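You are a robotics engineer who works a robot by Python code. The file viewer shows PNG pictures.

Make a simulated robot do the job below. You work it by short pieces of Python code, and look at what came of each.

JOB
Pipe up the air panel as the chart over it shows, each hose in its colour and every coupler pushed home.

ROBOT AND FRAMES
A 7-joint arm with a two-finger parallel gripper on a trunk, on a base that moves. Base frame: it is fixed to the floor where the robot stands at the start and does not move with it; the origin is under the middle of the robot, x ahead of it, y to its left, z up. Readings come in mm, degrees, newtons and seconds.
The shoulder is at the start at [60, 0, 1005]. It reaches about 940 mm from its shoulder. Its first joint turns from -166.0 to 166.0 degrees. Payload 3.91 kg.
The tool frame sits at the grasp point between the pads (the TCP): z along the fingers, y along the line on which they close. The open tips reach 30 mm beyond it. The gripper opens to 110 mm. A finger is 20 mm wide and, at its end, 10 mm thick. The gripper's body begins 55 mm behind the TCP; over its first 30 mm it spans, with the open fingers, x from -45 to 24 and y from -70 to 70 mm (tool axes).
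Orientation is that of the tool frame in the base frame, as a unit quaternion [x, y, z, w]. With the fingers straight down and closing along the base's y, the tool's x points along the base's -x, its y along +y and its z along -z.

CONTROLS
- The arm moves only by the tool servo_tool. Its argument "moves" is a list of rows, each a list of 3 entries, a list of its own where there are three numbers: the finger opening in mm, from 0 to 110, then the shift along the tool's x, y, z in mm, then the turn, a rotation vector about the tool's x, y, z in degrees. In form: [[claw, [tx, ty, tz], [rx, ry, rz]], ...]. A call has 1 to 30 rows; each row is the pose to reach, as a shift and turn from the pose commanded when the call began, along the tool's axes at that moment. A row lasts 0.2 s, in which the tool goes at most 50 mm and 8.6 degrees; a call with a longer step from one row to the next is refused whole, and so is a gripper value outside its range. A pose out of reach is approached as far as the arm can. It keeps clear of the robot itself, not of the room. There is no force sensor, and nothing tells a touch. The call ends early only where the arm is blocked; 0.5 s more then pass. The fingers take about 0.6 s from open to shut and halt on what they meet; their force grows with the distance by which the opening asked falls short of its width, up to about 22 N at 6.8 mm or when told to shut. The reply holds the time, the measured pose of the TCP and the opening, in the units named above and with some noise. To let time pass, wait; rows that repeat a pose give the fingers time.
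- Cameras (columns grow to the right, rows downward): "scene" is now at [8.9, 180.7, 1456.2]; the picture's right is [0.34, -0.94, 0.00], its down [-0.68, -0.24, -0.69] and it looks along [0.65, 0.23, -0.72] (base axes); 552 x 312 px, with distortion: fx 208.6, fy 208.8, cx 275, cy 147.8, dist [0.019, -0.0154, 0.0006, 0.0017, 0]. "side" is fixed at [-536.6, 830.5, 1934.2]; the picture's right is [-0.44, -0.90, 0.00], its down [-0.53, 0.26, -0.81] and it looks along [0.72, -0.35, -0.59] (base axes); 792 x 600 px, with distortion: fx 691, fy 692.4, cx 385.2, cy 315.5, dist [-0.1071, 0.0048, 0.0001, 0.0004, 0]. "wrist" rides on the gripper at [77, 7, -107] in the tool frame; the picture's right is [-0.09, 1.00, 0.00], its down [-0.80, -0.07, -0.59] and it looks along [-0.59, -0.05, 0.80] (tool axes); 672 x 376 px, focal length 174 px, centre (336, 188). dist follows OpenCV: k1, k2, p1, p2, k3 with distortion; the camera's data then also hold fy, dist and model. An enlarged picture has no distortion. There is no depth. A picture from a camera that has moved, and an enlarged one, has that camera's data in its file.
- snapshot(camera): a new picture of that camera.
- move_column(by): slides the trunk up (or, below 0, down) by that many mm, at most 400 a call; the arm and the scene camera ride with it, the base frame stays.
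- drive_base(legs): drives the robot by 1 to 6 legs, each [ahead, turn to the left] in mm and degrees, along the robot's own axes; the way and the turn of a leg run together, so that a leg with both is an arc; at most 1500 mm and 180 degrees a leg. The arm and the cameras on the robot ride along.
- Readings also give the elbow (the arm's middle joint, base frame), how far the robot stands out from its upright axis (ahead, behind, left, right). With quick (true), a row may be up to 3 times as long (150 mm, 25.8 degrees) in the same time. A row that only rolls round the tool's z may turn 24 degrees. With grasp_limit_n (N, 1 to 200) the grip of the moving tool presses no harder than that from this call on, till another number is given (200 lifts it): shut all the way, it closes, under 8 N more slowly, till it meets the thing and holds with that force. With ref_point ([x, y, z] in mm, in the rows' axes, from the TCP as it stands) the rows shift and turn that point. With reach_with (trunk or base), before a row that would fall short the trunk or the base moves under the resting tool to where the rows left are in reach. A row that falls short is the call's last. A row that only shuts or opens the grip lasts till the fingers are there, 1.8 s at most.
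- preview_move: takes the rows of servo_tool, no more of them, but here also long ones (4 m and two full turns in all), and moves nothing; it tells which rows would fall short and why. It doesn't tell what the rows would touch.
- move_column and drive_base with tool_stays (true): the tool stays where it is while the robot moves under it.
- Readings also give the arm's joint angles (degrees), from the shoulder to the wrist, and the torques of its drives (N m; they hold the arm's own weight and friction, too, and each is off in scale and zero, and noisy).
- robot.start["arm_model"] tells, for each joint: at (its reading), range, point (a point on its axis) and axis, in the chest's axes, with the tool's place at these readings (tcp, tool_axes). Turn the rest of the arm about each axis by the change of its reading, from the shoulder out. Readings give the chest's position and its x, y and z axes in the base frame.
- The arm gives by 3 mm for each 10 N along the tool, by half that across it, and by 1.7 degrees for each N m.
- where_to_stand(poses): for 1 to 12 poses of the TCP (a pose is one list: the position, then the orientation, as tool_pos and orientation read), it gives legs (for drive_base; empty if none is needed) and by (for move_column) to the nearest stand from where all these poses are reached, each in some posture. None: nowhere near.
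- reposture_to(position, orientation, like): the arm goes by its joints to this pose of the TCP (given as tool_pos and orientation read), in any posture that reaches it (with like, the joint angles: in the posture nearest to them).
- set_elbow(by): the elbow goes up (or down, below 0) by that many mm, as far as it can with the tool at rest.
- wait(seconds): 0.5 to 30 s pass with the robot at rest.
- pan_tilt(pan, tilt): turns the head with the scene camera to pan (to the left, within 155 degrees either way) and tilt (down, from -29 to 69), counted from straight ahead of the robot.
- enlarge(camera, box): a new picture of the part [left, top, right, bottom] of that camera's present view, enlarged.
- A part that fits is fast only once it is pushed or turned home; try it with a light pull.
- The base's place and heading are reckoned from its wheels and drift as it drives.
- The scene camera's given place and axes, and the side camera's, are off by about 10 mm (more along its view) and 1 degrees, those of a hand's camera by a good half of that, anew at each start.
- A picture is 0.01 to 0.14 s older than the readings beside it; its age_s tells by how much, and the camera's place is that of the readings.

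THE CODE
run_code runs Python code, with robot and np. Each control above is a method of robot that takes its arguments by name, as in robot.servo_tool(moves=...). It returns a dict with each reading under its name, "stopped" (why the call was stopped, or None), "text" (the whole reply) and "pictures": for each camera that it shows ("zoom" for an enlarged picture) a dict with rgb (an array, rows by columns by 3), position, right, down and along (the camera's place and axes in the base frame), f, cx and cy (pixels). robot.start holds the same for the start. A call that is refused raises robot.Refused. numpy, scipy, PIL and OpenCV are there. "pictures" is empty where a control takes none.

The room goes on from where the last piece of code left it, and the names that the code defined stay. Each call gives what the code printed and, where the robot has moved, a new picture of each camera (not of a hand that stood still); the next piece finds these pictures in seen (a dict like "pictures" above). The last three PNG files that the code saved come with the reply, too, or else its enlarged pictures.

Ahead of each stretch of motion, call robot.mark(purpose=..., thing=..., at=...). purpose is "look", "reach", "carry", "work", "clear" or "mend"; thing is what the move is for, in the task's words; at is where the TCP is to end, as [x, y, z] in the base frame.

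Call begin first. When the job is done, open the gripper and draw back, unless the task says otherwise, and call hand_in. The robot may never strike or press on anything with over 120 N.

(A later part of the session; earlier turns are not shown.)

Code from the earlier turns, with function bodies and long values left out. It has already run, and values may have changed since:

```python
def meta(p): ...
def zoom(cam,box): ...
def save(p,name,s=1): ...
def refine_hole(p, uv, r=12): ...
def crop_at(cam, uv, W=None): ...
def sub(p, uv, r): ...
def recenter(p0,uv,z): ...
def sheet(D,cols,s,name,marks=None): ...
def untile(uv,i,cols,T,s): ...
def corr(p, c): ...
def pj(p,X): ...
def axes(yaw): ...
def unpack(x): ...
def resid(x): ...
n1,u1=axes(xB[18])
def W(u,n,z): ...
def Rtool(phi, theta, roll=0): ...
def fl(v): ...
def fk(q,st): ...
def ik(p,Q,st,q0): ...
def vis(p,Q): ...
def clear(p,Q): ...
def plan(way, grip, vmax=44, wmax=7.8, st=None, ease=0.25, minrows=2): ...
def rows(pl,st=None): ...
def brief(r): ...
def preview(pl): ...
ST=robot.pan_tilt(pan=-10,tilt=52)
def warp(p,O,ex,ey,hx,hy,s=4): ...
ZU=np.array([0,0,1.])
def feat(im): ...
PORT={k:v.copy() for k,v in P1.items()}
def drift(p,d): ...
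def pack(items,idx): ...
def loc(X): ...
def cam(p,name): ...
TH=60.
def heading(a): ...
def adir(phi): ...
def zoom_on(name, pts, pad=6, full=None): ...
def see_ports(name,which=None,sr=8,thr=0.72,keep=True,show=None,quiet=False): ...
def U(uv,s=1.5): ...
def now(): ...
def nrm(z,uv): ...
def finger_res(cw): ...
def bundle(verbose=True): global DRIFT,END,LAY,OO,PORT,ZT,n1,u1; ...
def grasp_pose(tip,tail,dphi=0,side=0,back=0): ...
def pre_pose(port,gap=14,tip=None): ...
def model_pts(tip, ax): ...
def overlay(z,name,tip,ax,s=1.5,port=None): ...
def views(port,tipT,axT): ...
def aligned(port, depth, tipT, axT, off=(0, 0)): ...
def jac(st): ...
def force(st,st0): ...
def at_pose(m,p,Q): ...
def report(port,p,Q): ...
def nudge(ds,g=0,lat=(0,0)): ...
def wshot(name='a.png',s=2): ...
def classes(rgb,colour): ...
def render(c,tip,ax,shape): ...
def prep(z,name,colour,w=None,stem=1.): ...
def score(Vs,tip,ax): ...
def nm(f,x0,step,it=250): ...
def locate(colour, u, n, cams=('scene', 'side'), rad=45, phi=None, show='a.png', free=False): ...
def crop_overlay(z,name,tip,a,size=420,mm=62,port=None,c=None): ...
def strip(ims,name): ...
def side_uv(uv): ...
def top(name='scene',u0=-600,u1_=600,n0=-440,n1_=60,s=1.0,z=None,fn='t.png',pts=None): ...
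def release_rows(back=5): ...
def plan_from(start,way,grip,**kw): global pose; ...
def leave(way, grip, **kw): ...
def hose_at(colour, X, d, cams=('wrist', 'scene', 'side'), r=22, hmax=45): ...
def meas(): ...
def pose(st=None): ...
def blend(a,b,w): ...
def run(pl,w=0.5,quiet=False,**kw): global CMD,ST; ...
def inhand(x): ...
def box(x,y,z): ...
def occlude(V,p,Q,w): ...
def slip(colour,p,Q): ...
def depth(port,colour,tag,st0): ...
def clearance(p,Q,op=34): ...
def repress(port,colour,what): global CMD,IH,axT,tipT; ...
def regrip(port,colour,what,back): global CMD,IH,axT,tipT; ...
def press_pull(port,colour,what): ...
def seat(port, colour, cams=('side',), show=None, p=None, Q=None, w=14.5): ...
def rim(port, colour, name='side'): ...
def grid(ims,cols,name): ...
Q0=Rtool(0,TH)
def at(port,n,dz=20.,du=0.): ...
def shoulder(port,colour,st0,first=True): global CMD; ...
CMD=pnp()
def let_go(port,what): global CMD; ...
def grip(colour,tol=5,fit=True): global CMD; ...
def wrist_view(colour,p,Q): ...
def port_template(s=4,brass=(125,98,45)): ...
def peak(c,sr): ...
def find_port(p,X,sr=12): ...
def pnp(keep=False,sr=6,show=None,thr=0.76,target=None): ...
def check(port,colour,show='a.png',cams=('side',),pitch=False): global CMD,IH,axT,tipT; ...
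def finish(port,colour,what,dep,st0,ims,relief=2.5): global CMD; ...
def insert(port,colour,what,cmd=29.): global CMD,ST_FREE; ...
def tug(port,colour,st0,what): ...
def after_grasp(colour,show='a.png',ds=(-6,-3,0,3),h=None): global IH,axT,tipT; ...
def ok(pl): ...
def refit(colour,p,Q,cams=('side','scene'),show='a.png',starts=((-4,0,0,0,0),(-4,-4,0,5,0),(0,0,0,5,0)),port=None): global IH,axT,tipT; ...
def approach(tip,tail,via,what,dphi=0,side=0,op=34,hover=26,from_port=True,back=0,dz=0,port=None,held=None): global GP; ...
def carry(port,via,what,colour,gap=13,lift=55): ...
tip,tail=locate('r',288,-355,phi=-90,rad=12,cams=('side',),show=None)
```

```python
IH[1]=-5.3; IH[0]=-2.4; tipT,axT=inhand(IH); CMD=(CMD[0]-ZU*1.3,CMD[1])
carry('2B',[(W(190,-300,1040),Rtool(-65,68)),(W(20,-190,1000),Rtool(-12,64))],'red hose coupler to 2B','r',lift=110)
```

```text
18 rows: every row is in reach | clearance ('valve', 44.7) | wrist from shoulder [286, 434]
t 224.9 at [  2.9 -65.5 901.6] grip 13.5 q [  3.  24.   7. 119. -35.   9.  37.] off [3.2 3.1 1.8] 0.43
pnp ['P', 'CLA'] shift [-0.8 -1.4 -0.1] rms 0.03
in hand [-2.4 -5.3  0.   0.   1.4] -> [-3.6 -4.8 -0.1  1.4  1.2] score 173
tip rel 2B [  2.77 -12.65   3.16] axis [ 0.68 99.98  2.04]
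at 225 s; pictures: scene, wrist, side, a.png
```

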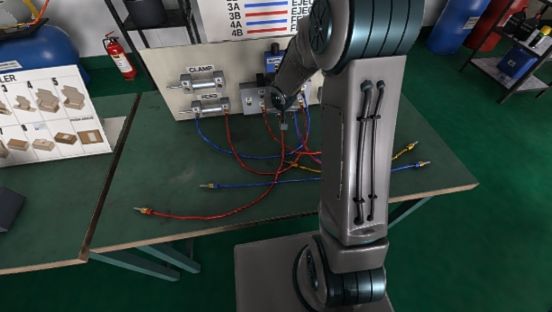

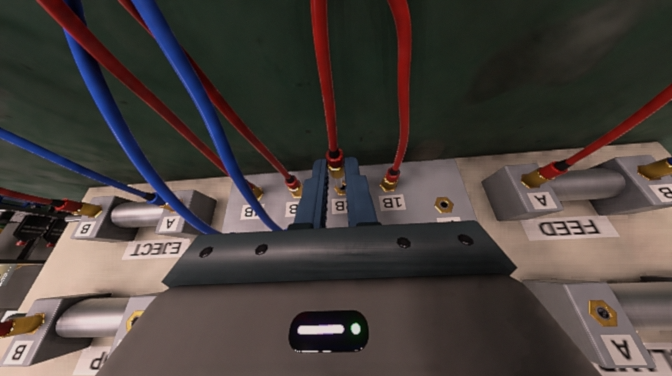

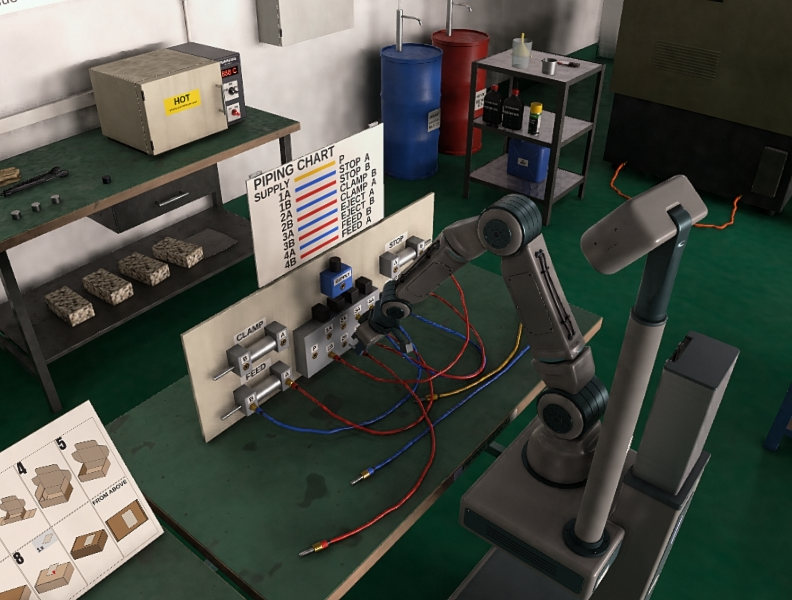

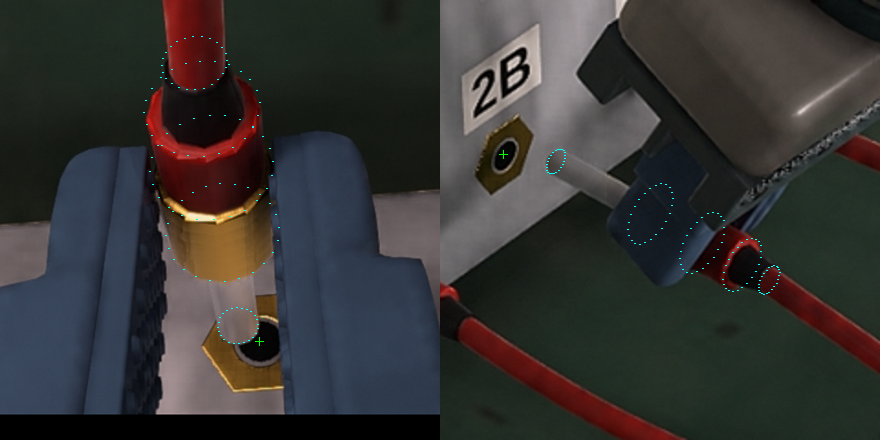

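```python
print(insert('2B','r','red hose coupler into 2B',cmd=22.5))
```

```text
pnp ['P', 'CLA', 'STA'] shift [-1.5 -2.2 -1.3] rms 0.02
   entered tip [ 0.2  8.7 -0.8] slip -0.4 force [0.3 0.8 1.1]
pnp ['P', 'STA'] shift [-1.3 -0.1 -0.4] rms 0.01
   pushed tip [ 0.6 15.8 -0.9] slip -1.4 force [ 1.5 10.7 -0.8]
pnp ['P', 'STA'] shift [-1.5 -2.2 -0.7] rms 0.01
pnp ['P', 'CLA', 'STA'] shift [-1.5 -1.2 -0.9] rms 0.01
   shoulder press: tcp [ -0.5 -51.3  21. ] force [-0.6 24.9 -1.5] grip 8.8 rim 17.04
   tug: force [ 0.1 -5.3 -0.2] grip 5.3 rim 16.58
True
at 237 s; pictures: scene, wrist, side, a.png
```

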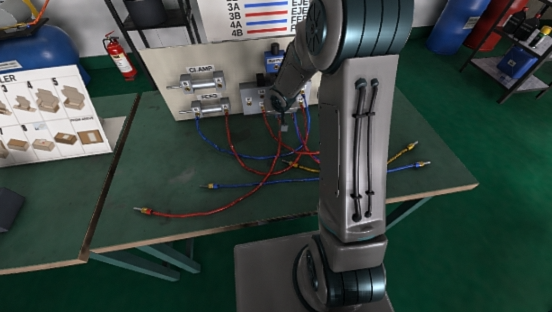

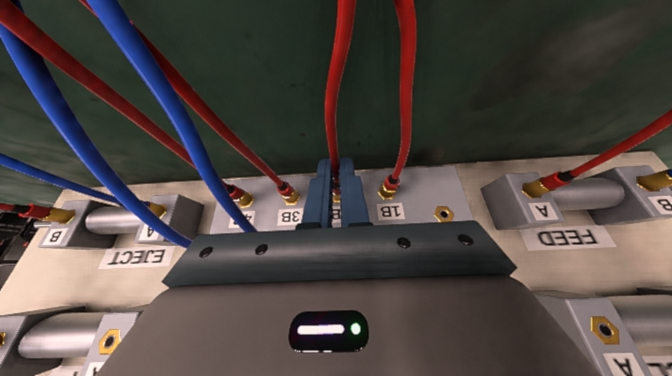

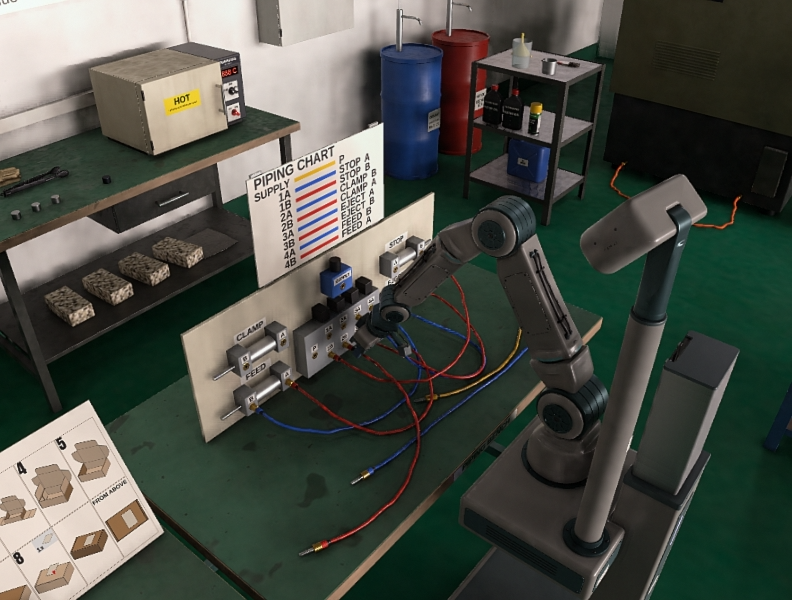

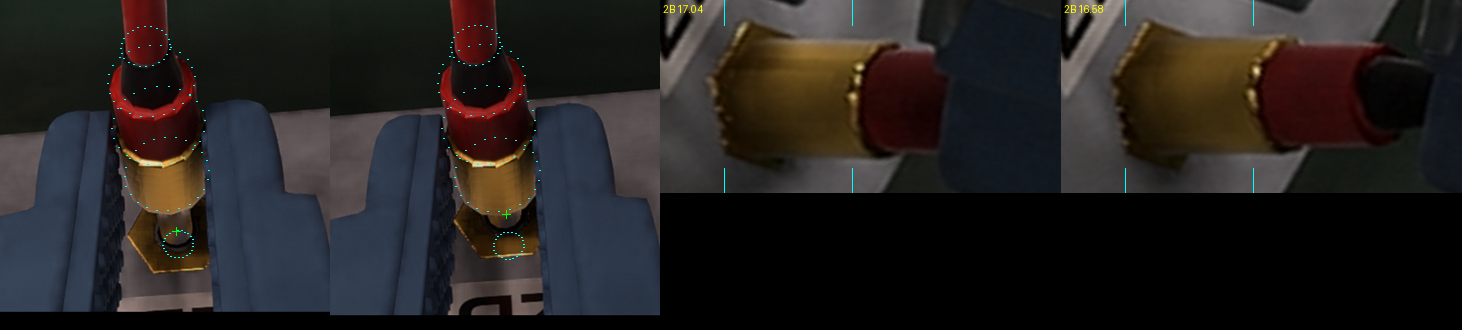

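```python
def press_plugged(port,colour,what,via=[]):
    global CMD
    p,Q=CMD; robot.mark(purpose='reach',thing=what,at=fl(at(port,-65)))
    pl=plan([(p-n1*14+ZU*70,Q)]+via+[(at(port,-70,85),Q0),(at(port,-66,42),Q0)],26,vmax=42); assert ok(pl)
    run(pl,w=0,quiet=True); CMD=pnp(); st0=ST; d=loc(CMD[0])-loc(PORT[port]); r0,im0=rim(port,colour); print(d,'rim before',round(r0,2))
    robot.mark(purpose='work',thing=what+': press on its shoulder',at=fl(at(port,-51.5)))
    run([(24,at(port,-65,30),Q0),(16,at(port,-64,22),Q0),(8,at(port,-63),Q0),(7.5,at(port,-63),Q0)]+[(7.5,at(port,n),Q0) for n in (-57,-51,-45,-41.5)],w=0,quiet=True)
    pp=pnp(); r,im1=rim(port,colour); print('   shoulder press: tcp',loc(pp[0])-loc(PORT[port]),'force',force(ST,st0),'rim',round(r,2))
    r,im2=tug(port,colour,st0,what); return [im0,im1,im2]
let_go('2B','red hose coupler in 2B')
ims=press_plugged('FDA','r','red hose coupler in FEED A',[(W(-100,-100,1010),Q0)])
let_go('FDA','red hose coupler in FEED A')
ims+=press_plugged('FDB','b','blue hose coupler in FEED B')
grid(ims,3,'a.png')
```

```text
10 rows: every row is in reach | clearance ('valve', 39.8) | wrist from shoulder [439, 491]
pnp ['P', '1A', '2A'] shift [-0.6 -1.7 -1.4] rms 0.05
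[ -1.2 -65.8  43.5] rim before 17.26
pnp ['P', '2A'] shift [-2.2 -0.7 -1.4] rms 0.03
   shoulder press: tcp [ -0.1 -50.6  18.2] force [-1.5 23.6  1. ] rim 16.99
   tug: force [ 2.3 -7.2  1.5] grip 5.3 rim 17.0
6 rows: every row is in reach | clearance ('cylL', 41.2) | wrist from shoulder [492, 549]
pnp ['P', '1A', '2A'] shift [-1.2 -1.  -1.2] rms 0.04
[  3.3 -62.7  39.9] rim before 18.09
pnp ['P', '1A', '2A'] shift [-1.2 -1.3 -1.1] rms 0.05
   shoulder press: tcp [ -3.2 -58.5  21.4] force [-3.7 28.9  0.4] rim nan
   tug: force [ -0.5 -13.   -1.2] grip 5.2 rim 18.38
at 251 s; pictures: scene, wrist, side, a.png
```

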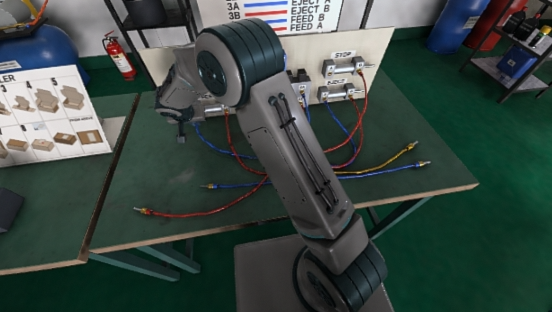

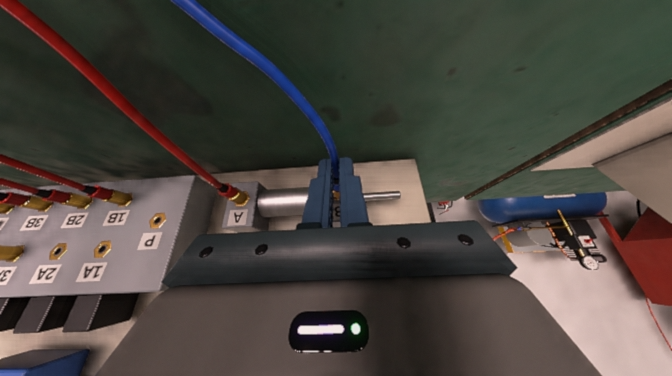

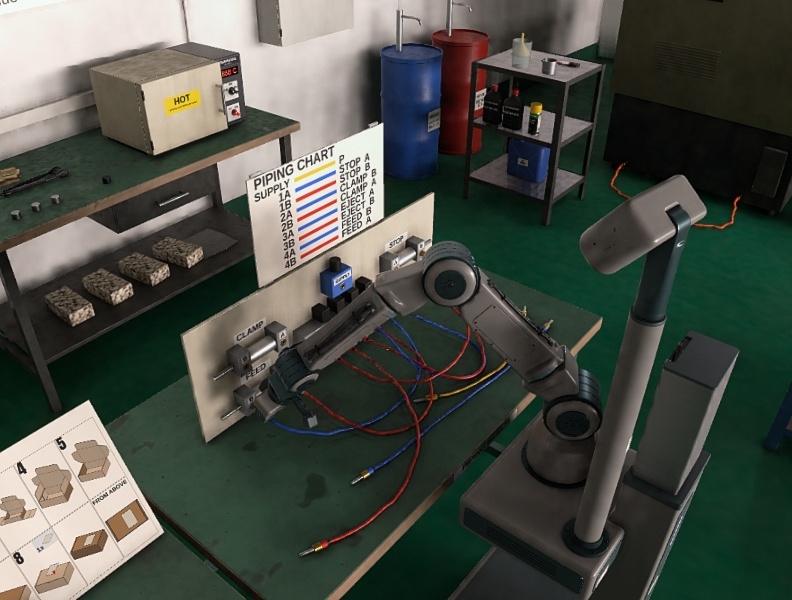

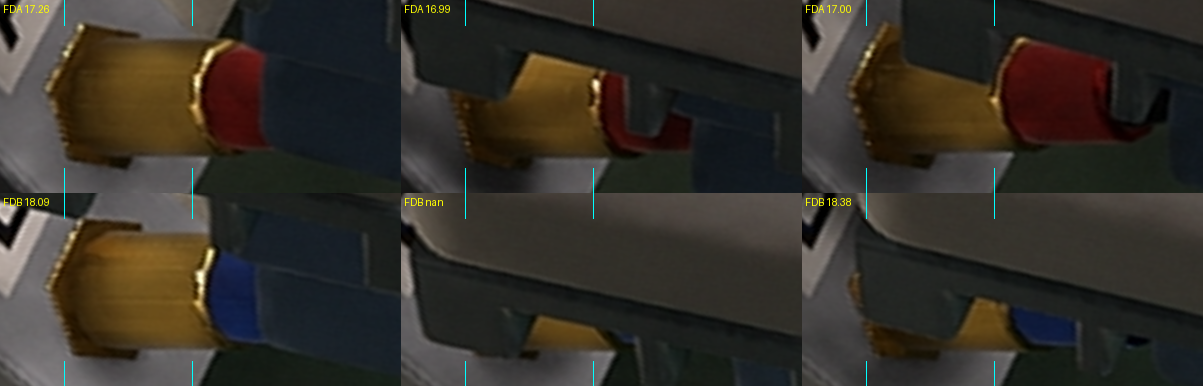

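```python
robot.mark(purpose='mend',thing='blue hose coupler in FEED B: line up again behind it',at=fl(at('FDB',-65)))
p,Q=CMD; run([(18,p,Q),(18,p,Q)],w=0); CMD=pnp(); p,Q=CMD; print(loc(p)-loc(PORT['FDB']))
z=zoom('wrist',[282,150,394,213]); c=dict(at_pose(meta(z),p,Q),rgb=z['rgb'])
strip([crop_overlay(z,'wrist',PORT['FDB']+n1*29.3,n1,500,26,'FDB',c),rim('FDB','b')[1],rim('FDB','b','scene')[1]],'a.png')
```

```text
t 252.0 at [-307.8  -64.4  900.7] grip 18.1 q [-28.  38.  13.  95. -52.  34.  78.] off [-0.3 -1.4  2.2] 0.6
pnp ['P', '1A', '2A'] shift [-1.  -1.  -0.8] rms 0.04
[ -1.2 -65.4  21.5]
at 252 s; pictures: scene, wrist, side, a.png
```

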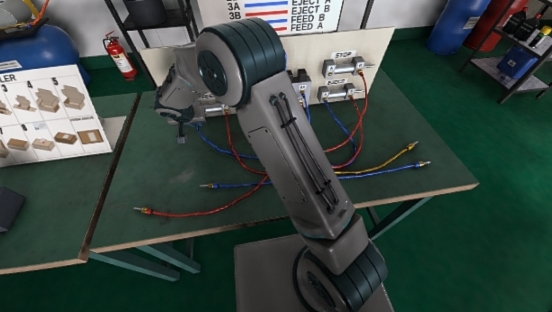

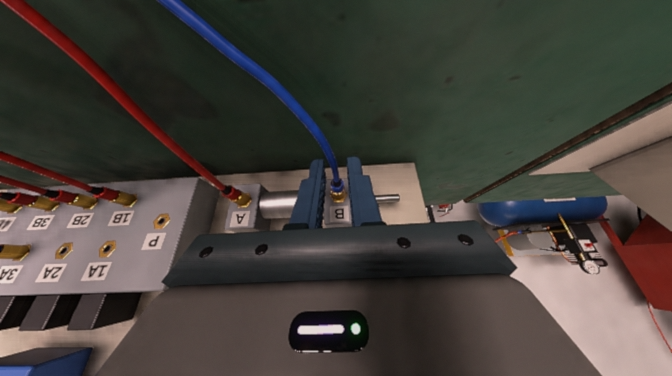

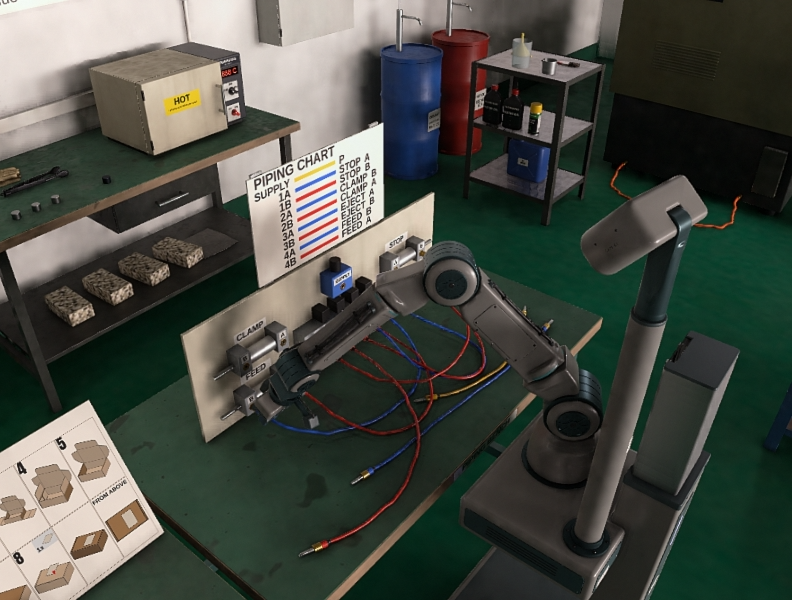

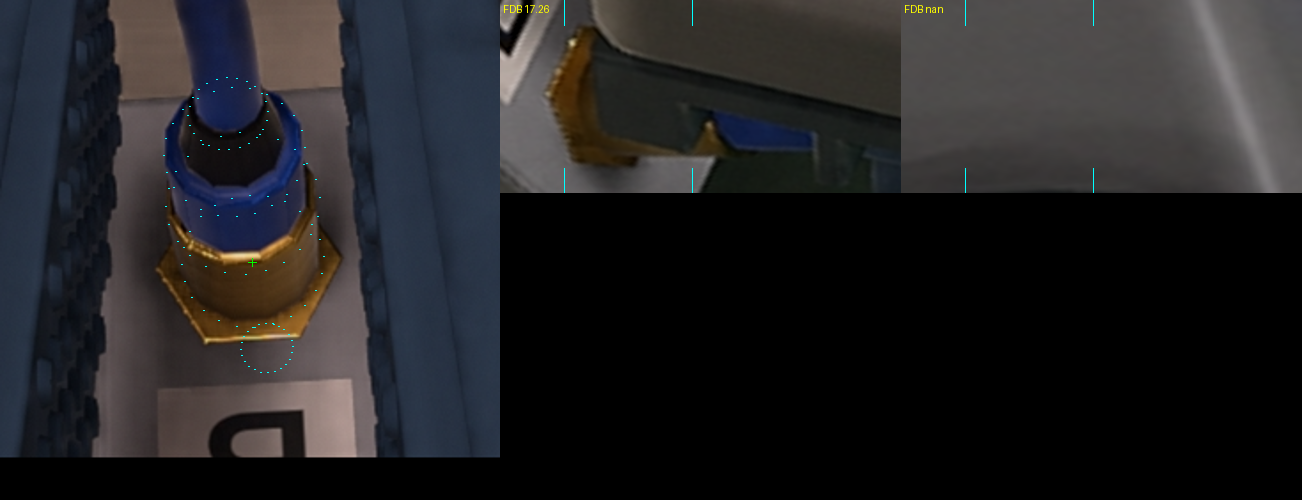

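```python
st0=ST; robot.mark(purpose='work',thing='blue hose coupler into FEED B: press on its shoulder',at=fl(at('FDB',-51.5)))
run([(9,at('FDB',-63),Q0),(8,at('FDB',-63),Q0)]+[(8,at('FDB',n),Q0) for n in (-57,-51,-45,-41.5)],w=0,quiet=True)
pp=pnp(); d=loc(pp[0])-loc(PORT['FDB']); print('   shoulder press: tcp',d,'force',force(ST,st0),'grip',ST['gripper_width'])
if d[1]>-52.8: r,im2=tug('FDB','b',st0,'blue hose coupler in FEED B'); im2.save('a.png')
```

```text
pnp ['P', '1A', '2A'] shift [-1.4 -0.9 -0.7] rms 0.02
   shoulder press: tcp [ -2.2 -58.5  21.2] force [-1.9 35.  -0.5] grip 8.3
at 254 s; pictures: scene, wrist, side, 1742_zoom.png, 1743_zoom.png, 1744_zoom.png
```

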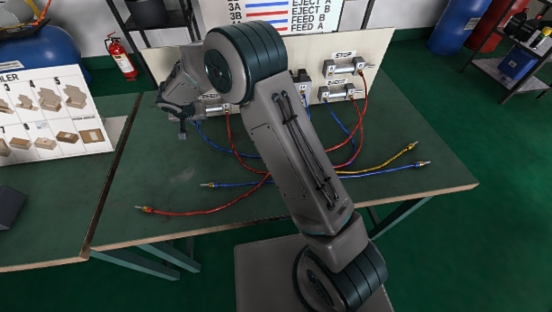

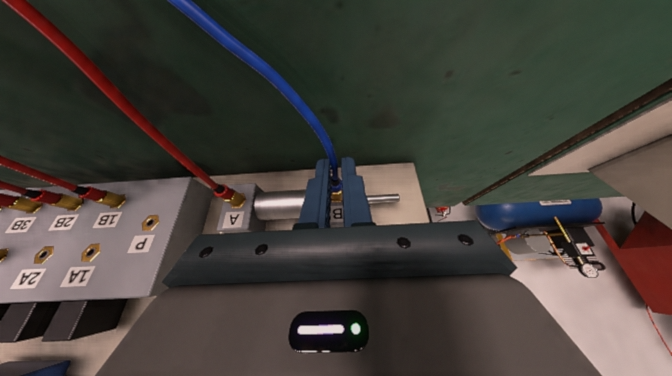

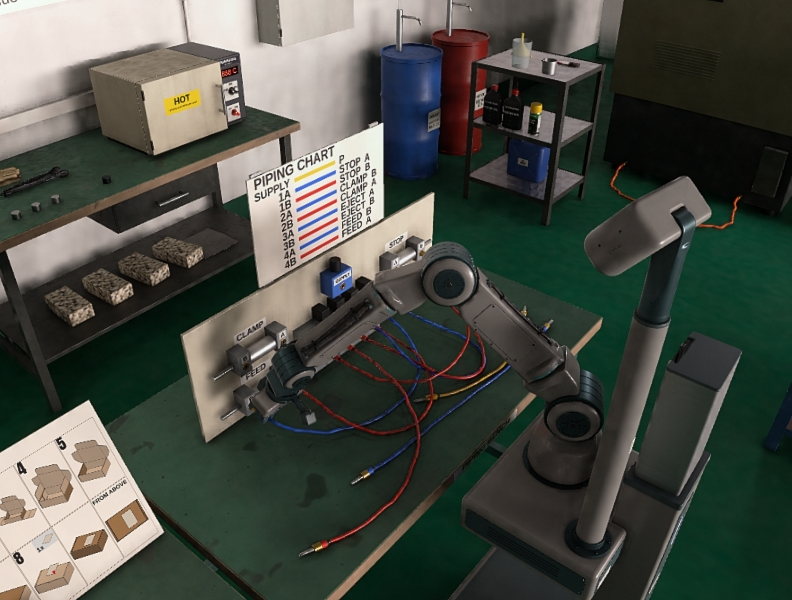

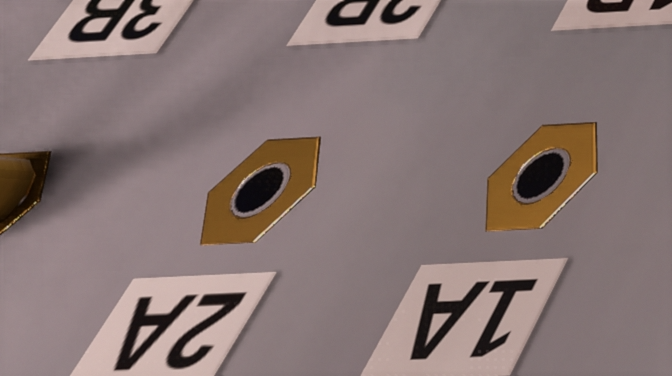

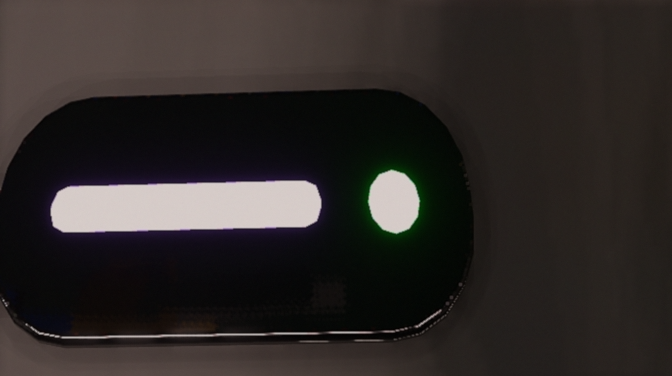

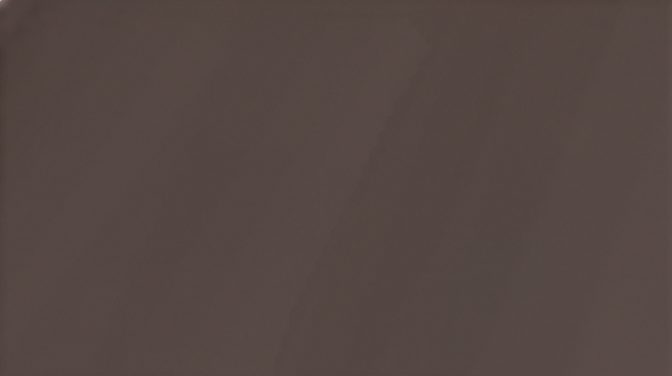

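```python
save(zoom('wrist',[282,150,394,213]),'c.png')
tip,tail=locate('r',-455,-338,phi=75,rad=25,cams=('side','scene'),show=None)
robot.mark(purpose='clear',thing='blue hose coupler in FEED B',at=fl(at('FDB',-90,80)))
run([(8,at('FDB',-52),Q0),(14,at('FDB',-61),Q0)],w=0,quiet=True)
approach(tip,tail,[(W(-400,-230,990),Rtool(50,TH))],'red hose, left coupler (for CLAMP A)',port='FDB',held='blue hose coupler in FEED B')
res=[rim(k,c) for k,c in (('FDB','b'),('FDA','r'),('2B','r'))]; print([round(r,2) for r,_ in res]); strip([m for _,m in res],'d.png')
```

```text
coupler r sleeve u,n,phi [-458.5 -344.6   69.1] score per view 319
14 rows: every row is in reach | clearance ('cylL', 40.9) | wrist from shoulder [422, 548]
t 260.4 at [-438.9 -354.2  878.6] grip 34.1 q [-42.  27.  22. 122. -57.   5.  46.] off [ 0.8 -2.5  2.2] 0.47
[np.float64(17.59), np.float64(17.03), np.float64(16.63)]
at 260 s; pictures: scene, wrist, side, c.png, d.png
```

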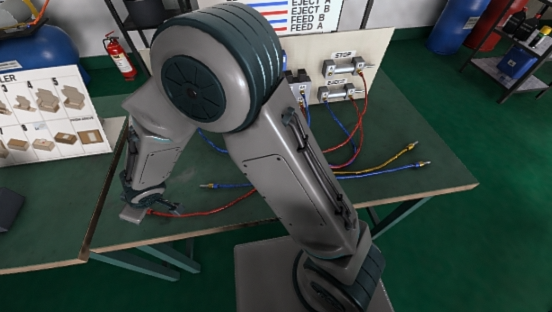

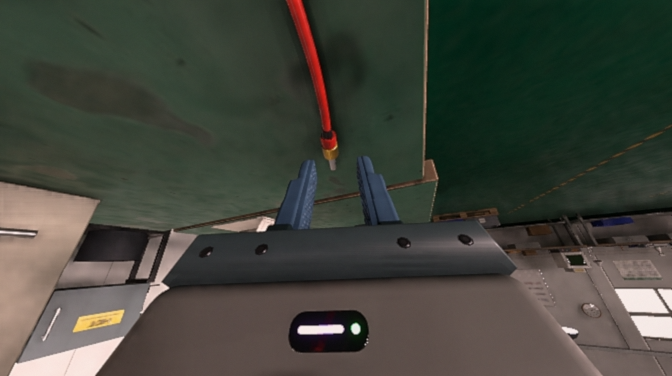

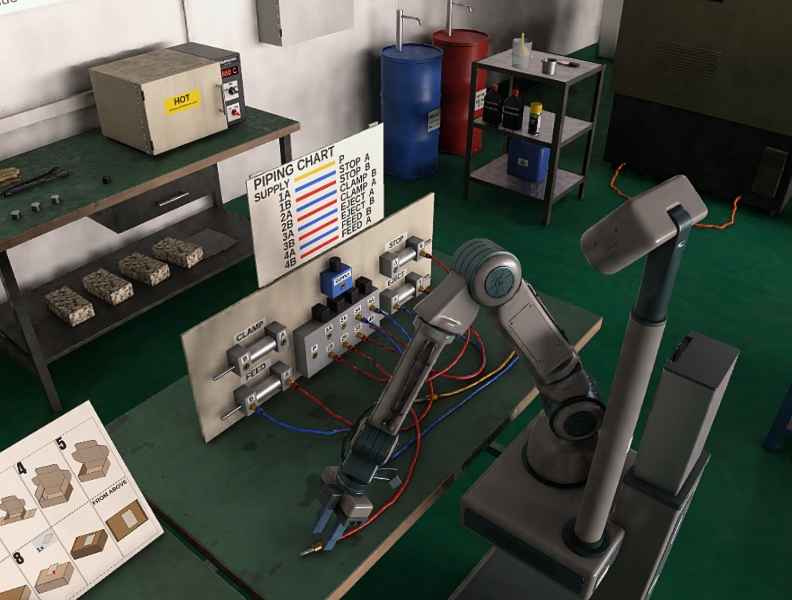

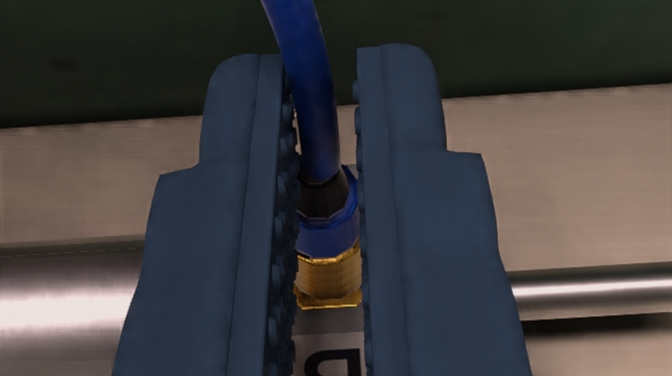

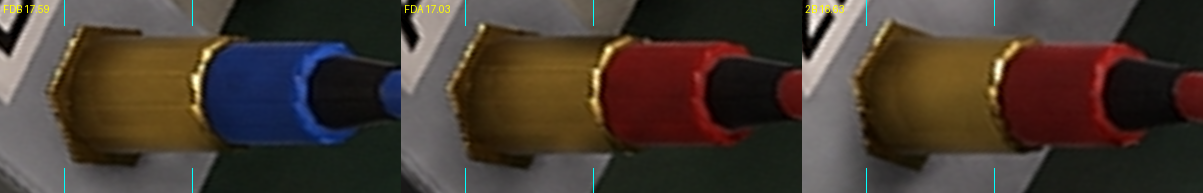

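```python
if grip('r'):
    import shutil; shutil.copy('a.png','b.png')
    assert abs(IH[0])<6 and abs(IH[3])<7 and 12.5<ST['gripper_width']<14.5
    carry('CLA',[(W(-330,-300,1030),Rtool(45,TH)),(W(-205,-185,1045),Rtool(8,TH))],'red hose coupler to CLAMP A','r',lift=90)
```

```text
coupler r sleeve u,n,phi [-457.8 -341.7   69.6] score per view 221
   fixed cameras minus wrist [-0.7 -2.8  0. ]
t 262.0 at [-437.1 -348.3  849.3] grip 13.3 q [-52.  30.   9. 122. -58.  -1.  48.] off [ 2.7  3.4 -1. ] 0.36
in hand [ 1.  -0.4  0.   0.1 -0. ] score 123
15 rows: every row is in reach | clearance ('cylL', 48.3) | wrist from shoulder [411, 514]
t 265.5 at [-194.2  -69.3 1018.8] grip 13.3 q [  3.  23.  38. 103. -47.  40.  62.] off [3.3 2.6 0.8] 0.23
pnp ['SUP', 'P', '1A', '2A', 'CLB', 'CLA', 'STA'] shift [-2.4 -1.2 -1. ] rms 0.06
in hand [ 1.  -0.4  0.   0.1 -0. ] -> [ 1.7 -1.  -0.1  0.7  0.3] score 145
tip rel CLA [  0.8  -10.74  -0.22] axis [-0.56 99.99  1.16]
at 265 s; pictures: scene, wrist, side, b.png, a.png
```

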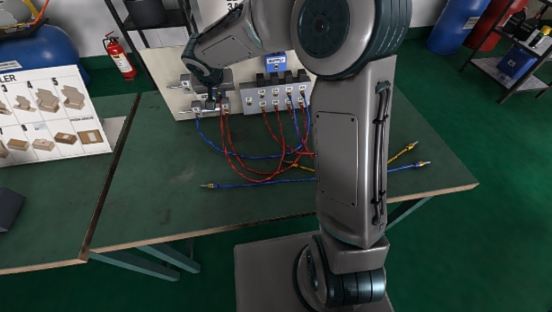

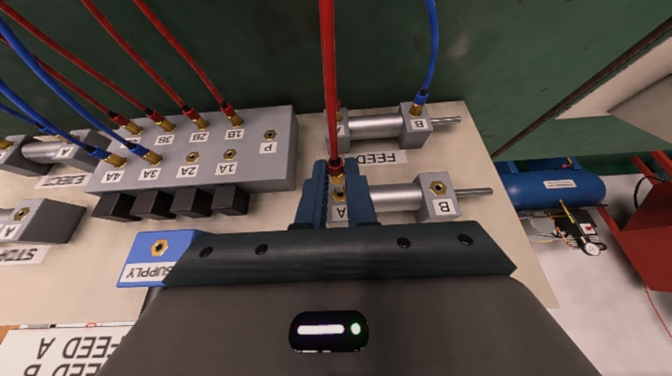

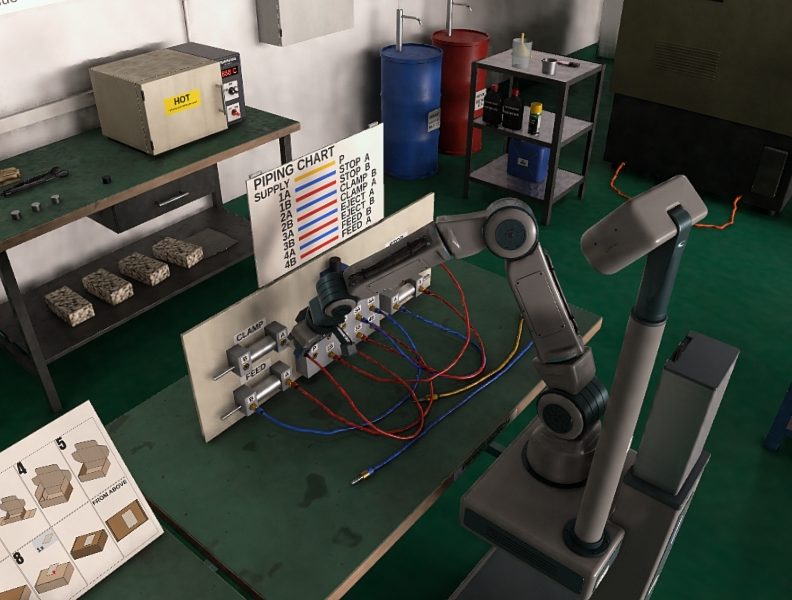

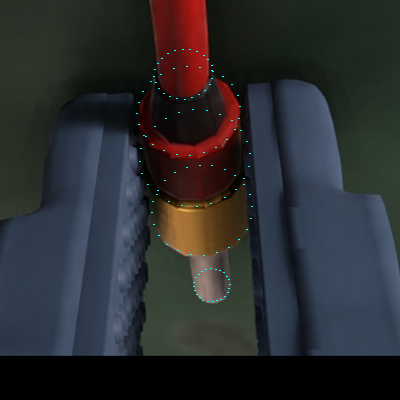

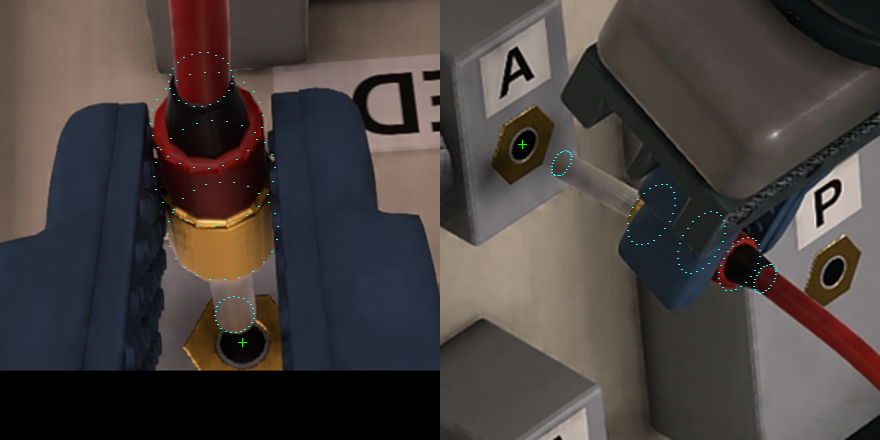

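```python
print(insert('CLA','r','red hose coupler into CLAMP A',cmd=24))
top('side',-400,560,-440,-100,1.2)
```

```text
pnp ['SUP', 'P', '1A', '2A', 'CLB'] shift [-2.3 -1.6 -0.6] rms 0.02
   entered tip [ 0.1  9.1 -0.5] slip -0.2 force [-0.8 -0.8  1.6]
pnp ['SUP', 'P', '1A', '2A', 'CLB'] shift [-1.  -1.2 -1.4] rms 0.03
   pushed tip [ 0.1 18.6 -0.1] slip -0.3 force [-0.2  8.1  4.1]
pnp ['SUP', 'P', '1A', '2A', 'CLB'] shift [-1.8 -1.1 -1. ] rms 0.03
pnp ['SUP', 'P', '1A', '2A', 'CLB'] shift [-2.3 -2.1 -0.5] rms 0.03
   shoulder press: tcp [ -0.9 -51.2  20. ] force [-4.7 24.7  2.4] grip 9.8 rim 16.24
   tug: force [-1.3 -6.   0.5] grip 5.3 rim 16.34
True
at 273 s; pictures: scene, wrist, side, a.png, t.png
```

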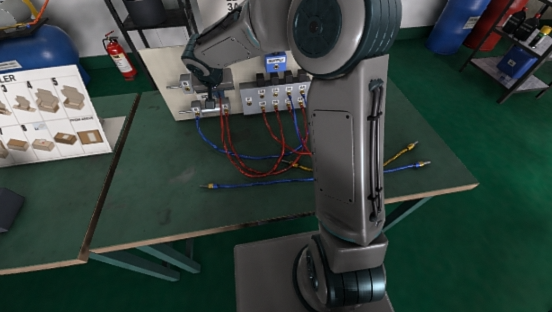

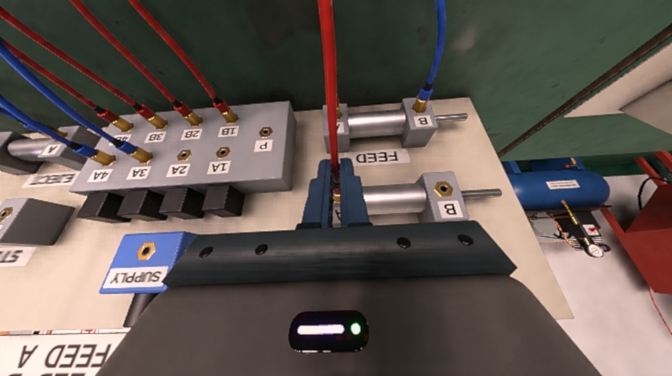

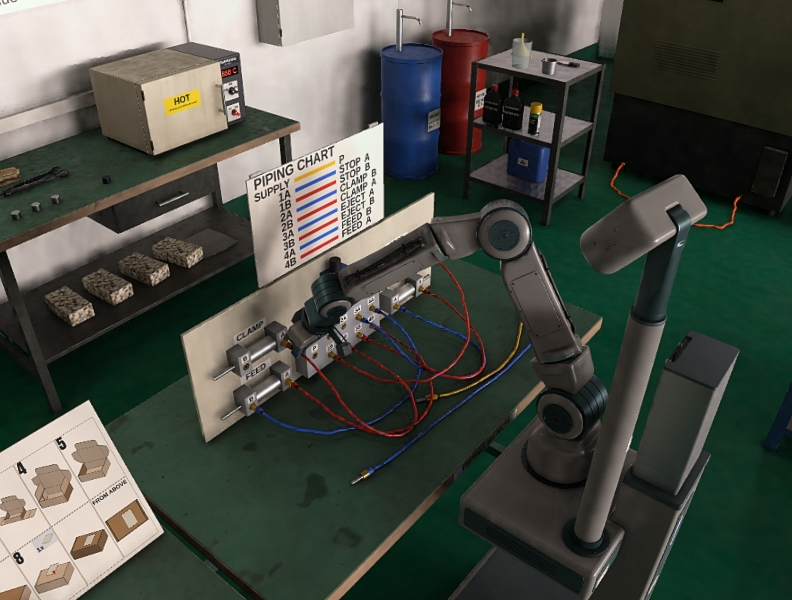

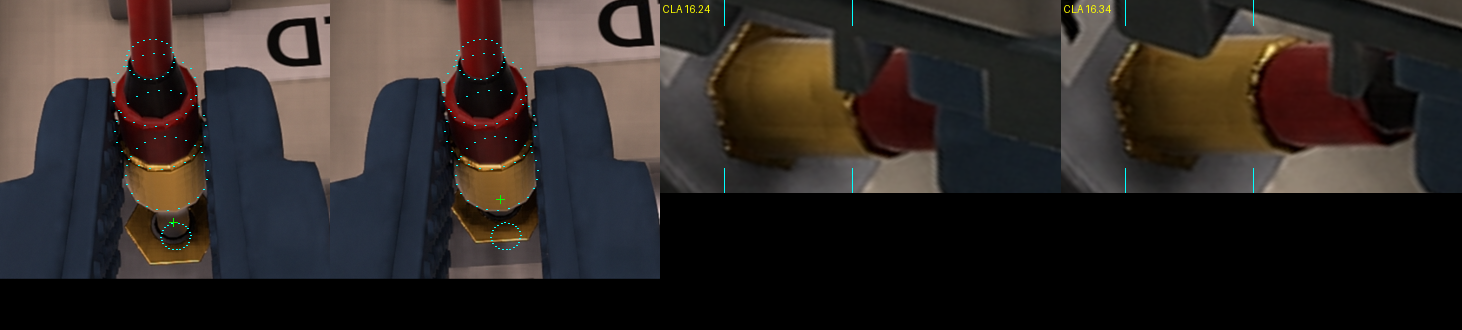

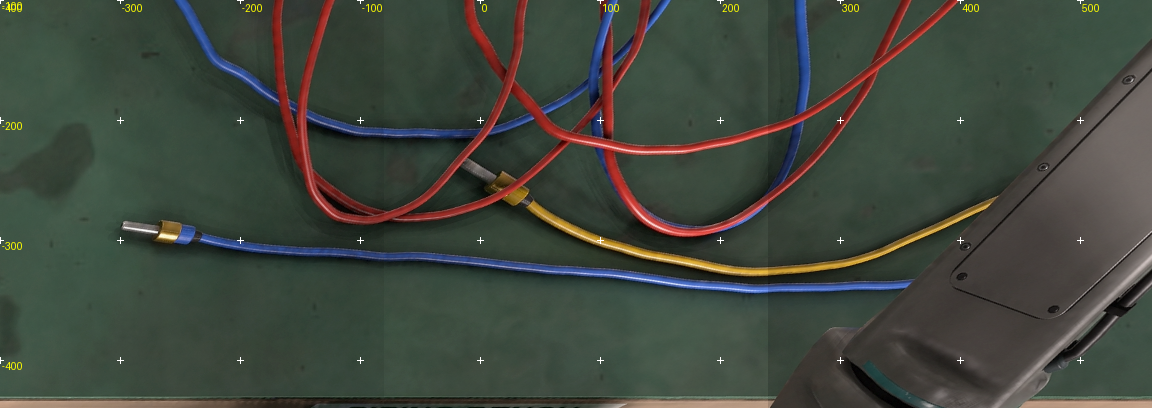

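```python
tip,tail=locate('b',452,-332,phi=-90,rad=12,cams=('scene',),show=None)
approach(tip,tail,[(W(20,-230,1110),Rtool(-35,TH)),(W(400,-320,1030),Rtool(-85,TH))],'blue hose, right coupler (for 2A)',port='CLA',held='red hose coupler in CLAMP A')
if grip('b'):
    shutil.copy('a.png','b.png'); assert abs(IH[0])<6 and abs(IH[3])<7 and 12.5<ST['gripper_width']<14.5
    carry('2A',[(W(300,-290,1070),Rtool(-70,68)),(W(30,-190,1040),Rtool(-15,64))],'blue hose coupler to 2A','b',lift=120)
```

```text
coupler b sleeve u,n,phi [ 446.1 -333.1  -87.7] score per view 303
22 rows: every row is in reach | clearance ('cylL', 43.0) | wrist from shoulder [377, 521]
t 278.6 at [ 428.2 -332.1  880. ] grip 34.4 q [ 40.  24. -11. 125. -64.  16.  99.] off [2.1 1.9 3.7] 0.4
coupler b sleeve u,n,phi [ 448.5 -332.9  -89. ] score per view 166
   fixed cameras minus wrist [-2.4 -0.2  0. ]
t 280.3 at [ 426.2 -332.9  850.9] grip 13.6 q [ 33.  29. -18. 126. -73.  10. 111.] off [0.1 1.  0.6] 0.09
in hand [ 3.5 -0.7 -0.1  0.1 -0.2] score 45
19 rows: every row is in reach | clearance ('valve', 50.8) | wrist from shoulder [383, 440]
t 284.8 at [ -2.3 -73.1 951. ] grip 13.6 q [ 18.  20.  25. 118. -36.  17.  36.] off [-2.3  1.3 -0.3] 0.18
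pnp ['P', '1A', '2A', 'STA'] shift [ 0.  -0.7 -0.9] rms 0.04
in hand [ 3.5 -0.7 -0.1  0.1 -0.2] -> [ 2.6 -0.6 -0.   1.1 -0.1] score 99
tip rel 2A [ -2.16 -13.23  -0.41] axis [ 0.15 99.99  1.59]
at 285 s; pictures: scene, wrist, side, b.png, a.png
```

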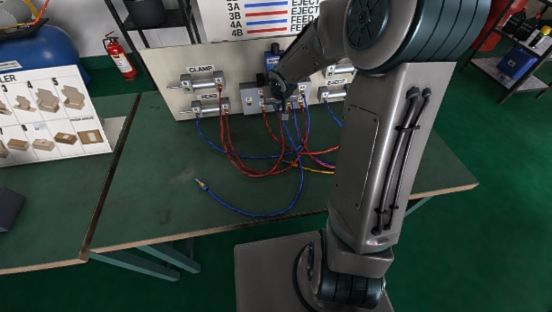

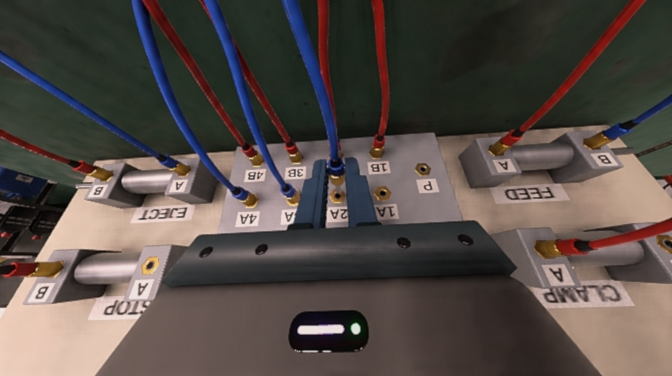

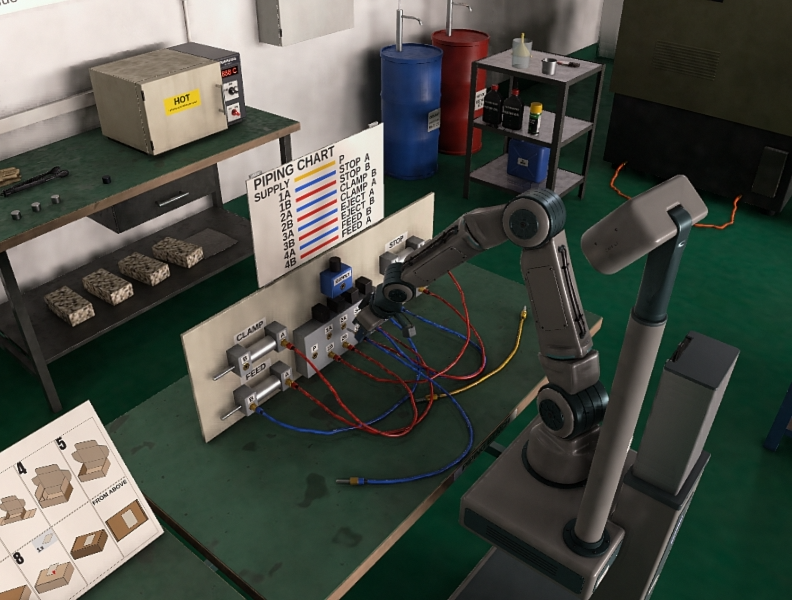

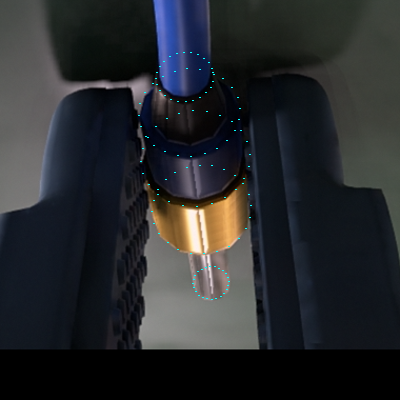

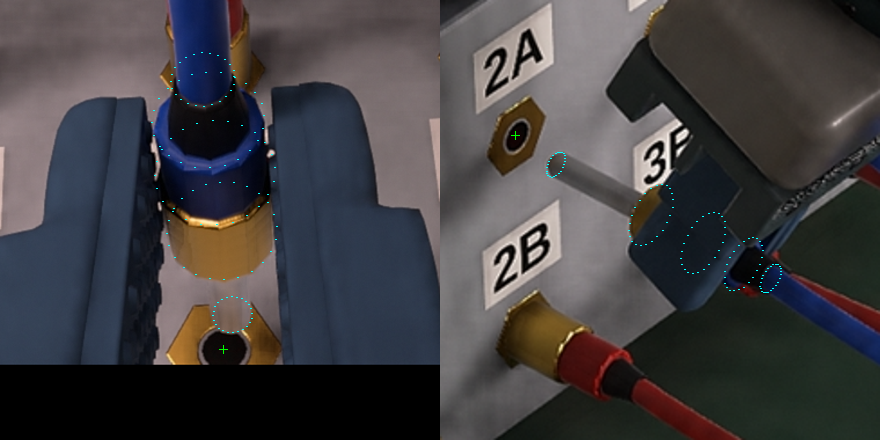

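```python
insert('2A','b','blue hose coupler into 2A',cmd=24)
```

```text
pnp ['P', '1A', 'STA'] shift [-0.6 -1.3 -1.3] rms 0.02
   entered tip [ 1.   8.7 -1.9] slip -0.8 force [1.3 0.8 2.4]
pnp ['P', '1A', 'STA'] shift [-1.2 -1.1 -1.1] rms 0.02
   pushed tip [ 0.4 16.9 -0.9] slip -3.3 force [0.8 8.3 2.6]
pnp ['P', '1A', 'STA'] shift [-0.7 -0.6 -0.3] rms 0.01
pnp ['P', '1A', 'STA'] shift [-1.2 -1.2 -1.4] rms 0.02
   shoulder press: tcp [  0.6 -51.3  19.5] force [ 0.5 19.7  2.8] grip 9.3 rim 17.55
   tug: force [ -0.5 -11.6   2.4] grip 5.3 rim 16.88
at 293 s; pictures: scene, wrist, side, a.png
```

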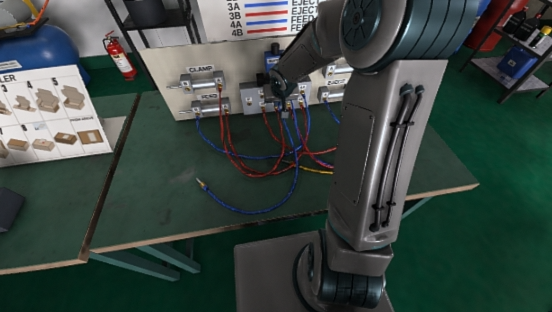

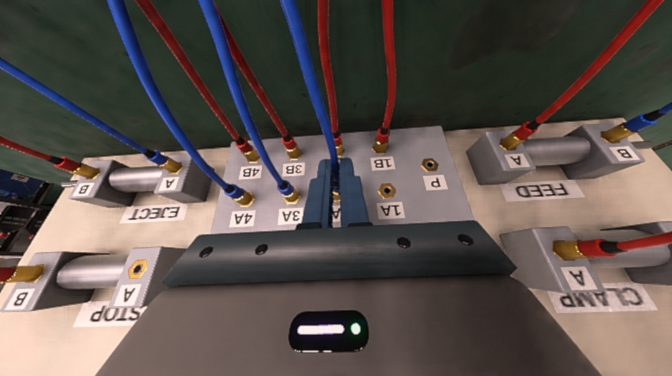

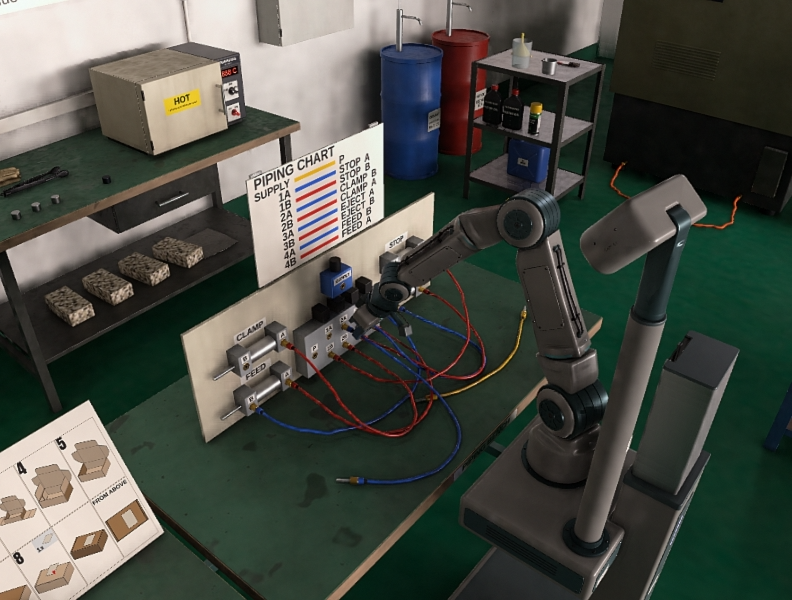

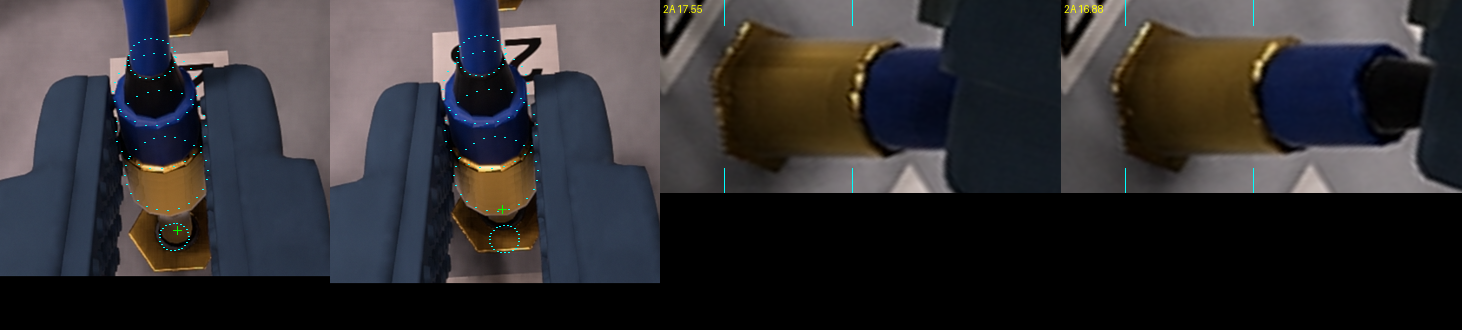

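```python
import inspect
tip,tail=locate('b',-270,-280,phi=45,rad=45)
print(loc(tip),loc(tail))
```

```text
coupler b sleeve u,n,phi [-289.4 -288.8   37. ] score per view 283
[-312.2 -258.5  826.4] [-272.5 -311.2  826.4]
at 293 s; pictures: a.png
```

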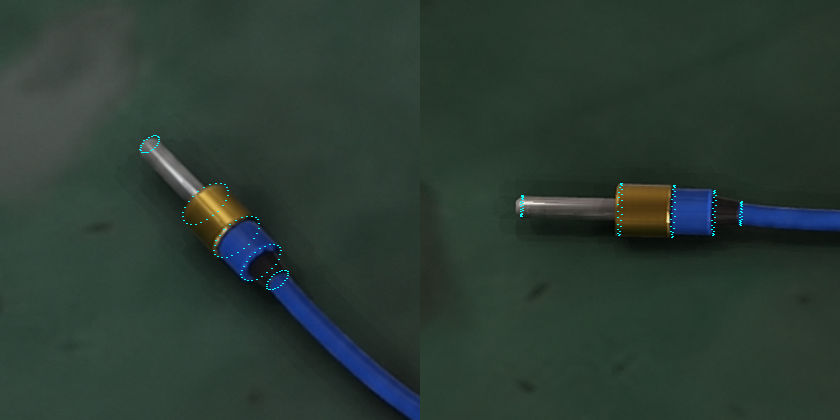

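```python
approach(tip,tail,[(W(-60,-130,1060),Rtool(8,TH)),(W(-240,-260,1010),Rtool(30,TH))],"blue hose's free coupler",port='2A',held='blue hose coupler in 2A')
grip('b')
```

```text
15 rows: every row is in reach | clearance ('valve', 42.3) | wrist from shoulder [318, 451]
t 296.8 at [-276.3 -306.2  876.2] grip 34.2 q [ -14.   20.   38.  140. -109.   19.  116.] off [ 1.  -1.4 -0.1] 0.39
coupler b sleeve u,n,phi [-288.1 -286.6   37.4] score per view 197
   fixed cameras minus wrist [-1.3 -2.2  0. ]
t 298.1 at [-275.6 -303.1  851.7] grip 13.3 q [ -11.   26.   41.  141. -120.   24.  124.] off [1.8 1.7 1.4] 0.33
in hand [ 3.  -1.4 -0.2  0.8  0.6] score 100
at 298 s; pictures: scene, wrist, side, b.png, a.png
```

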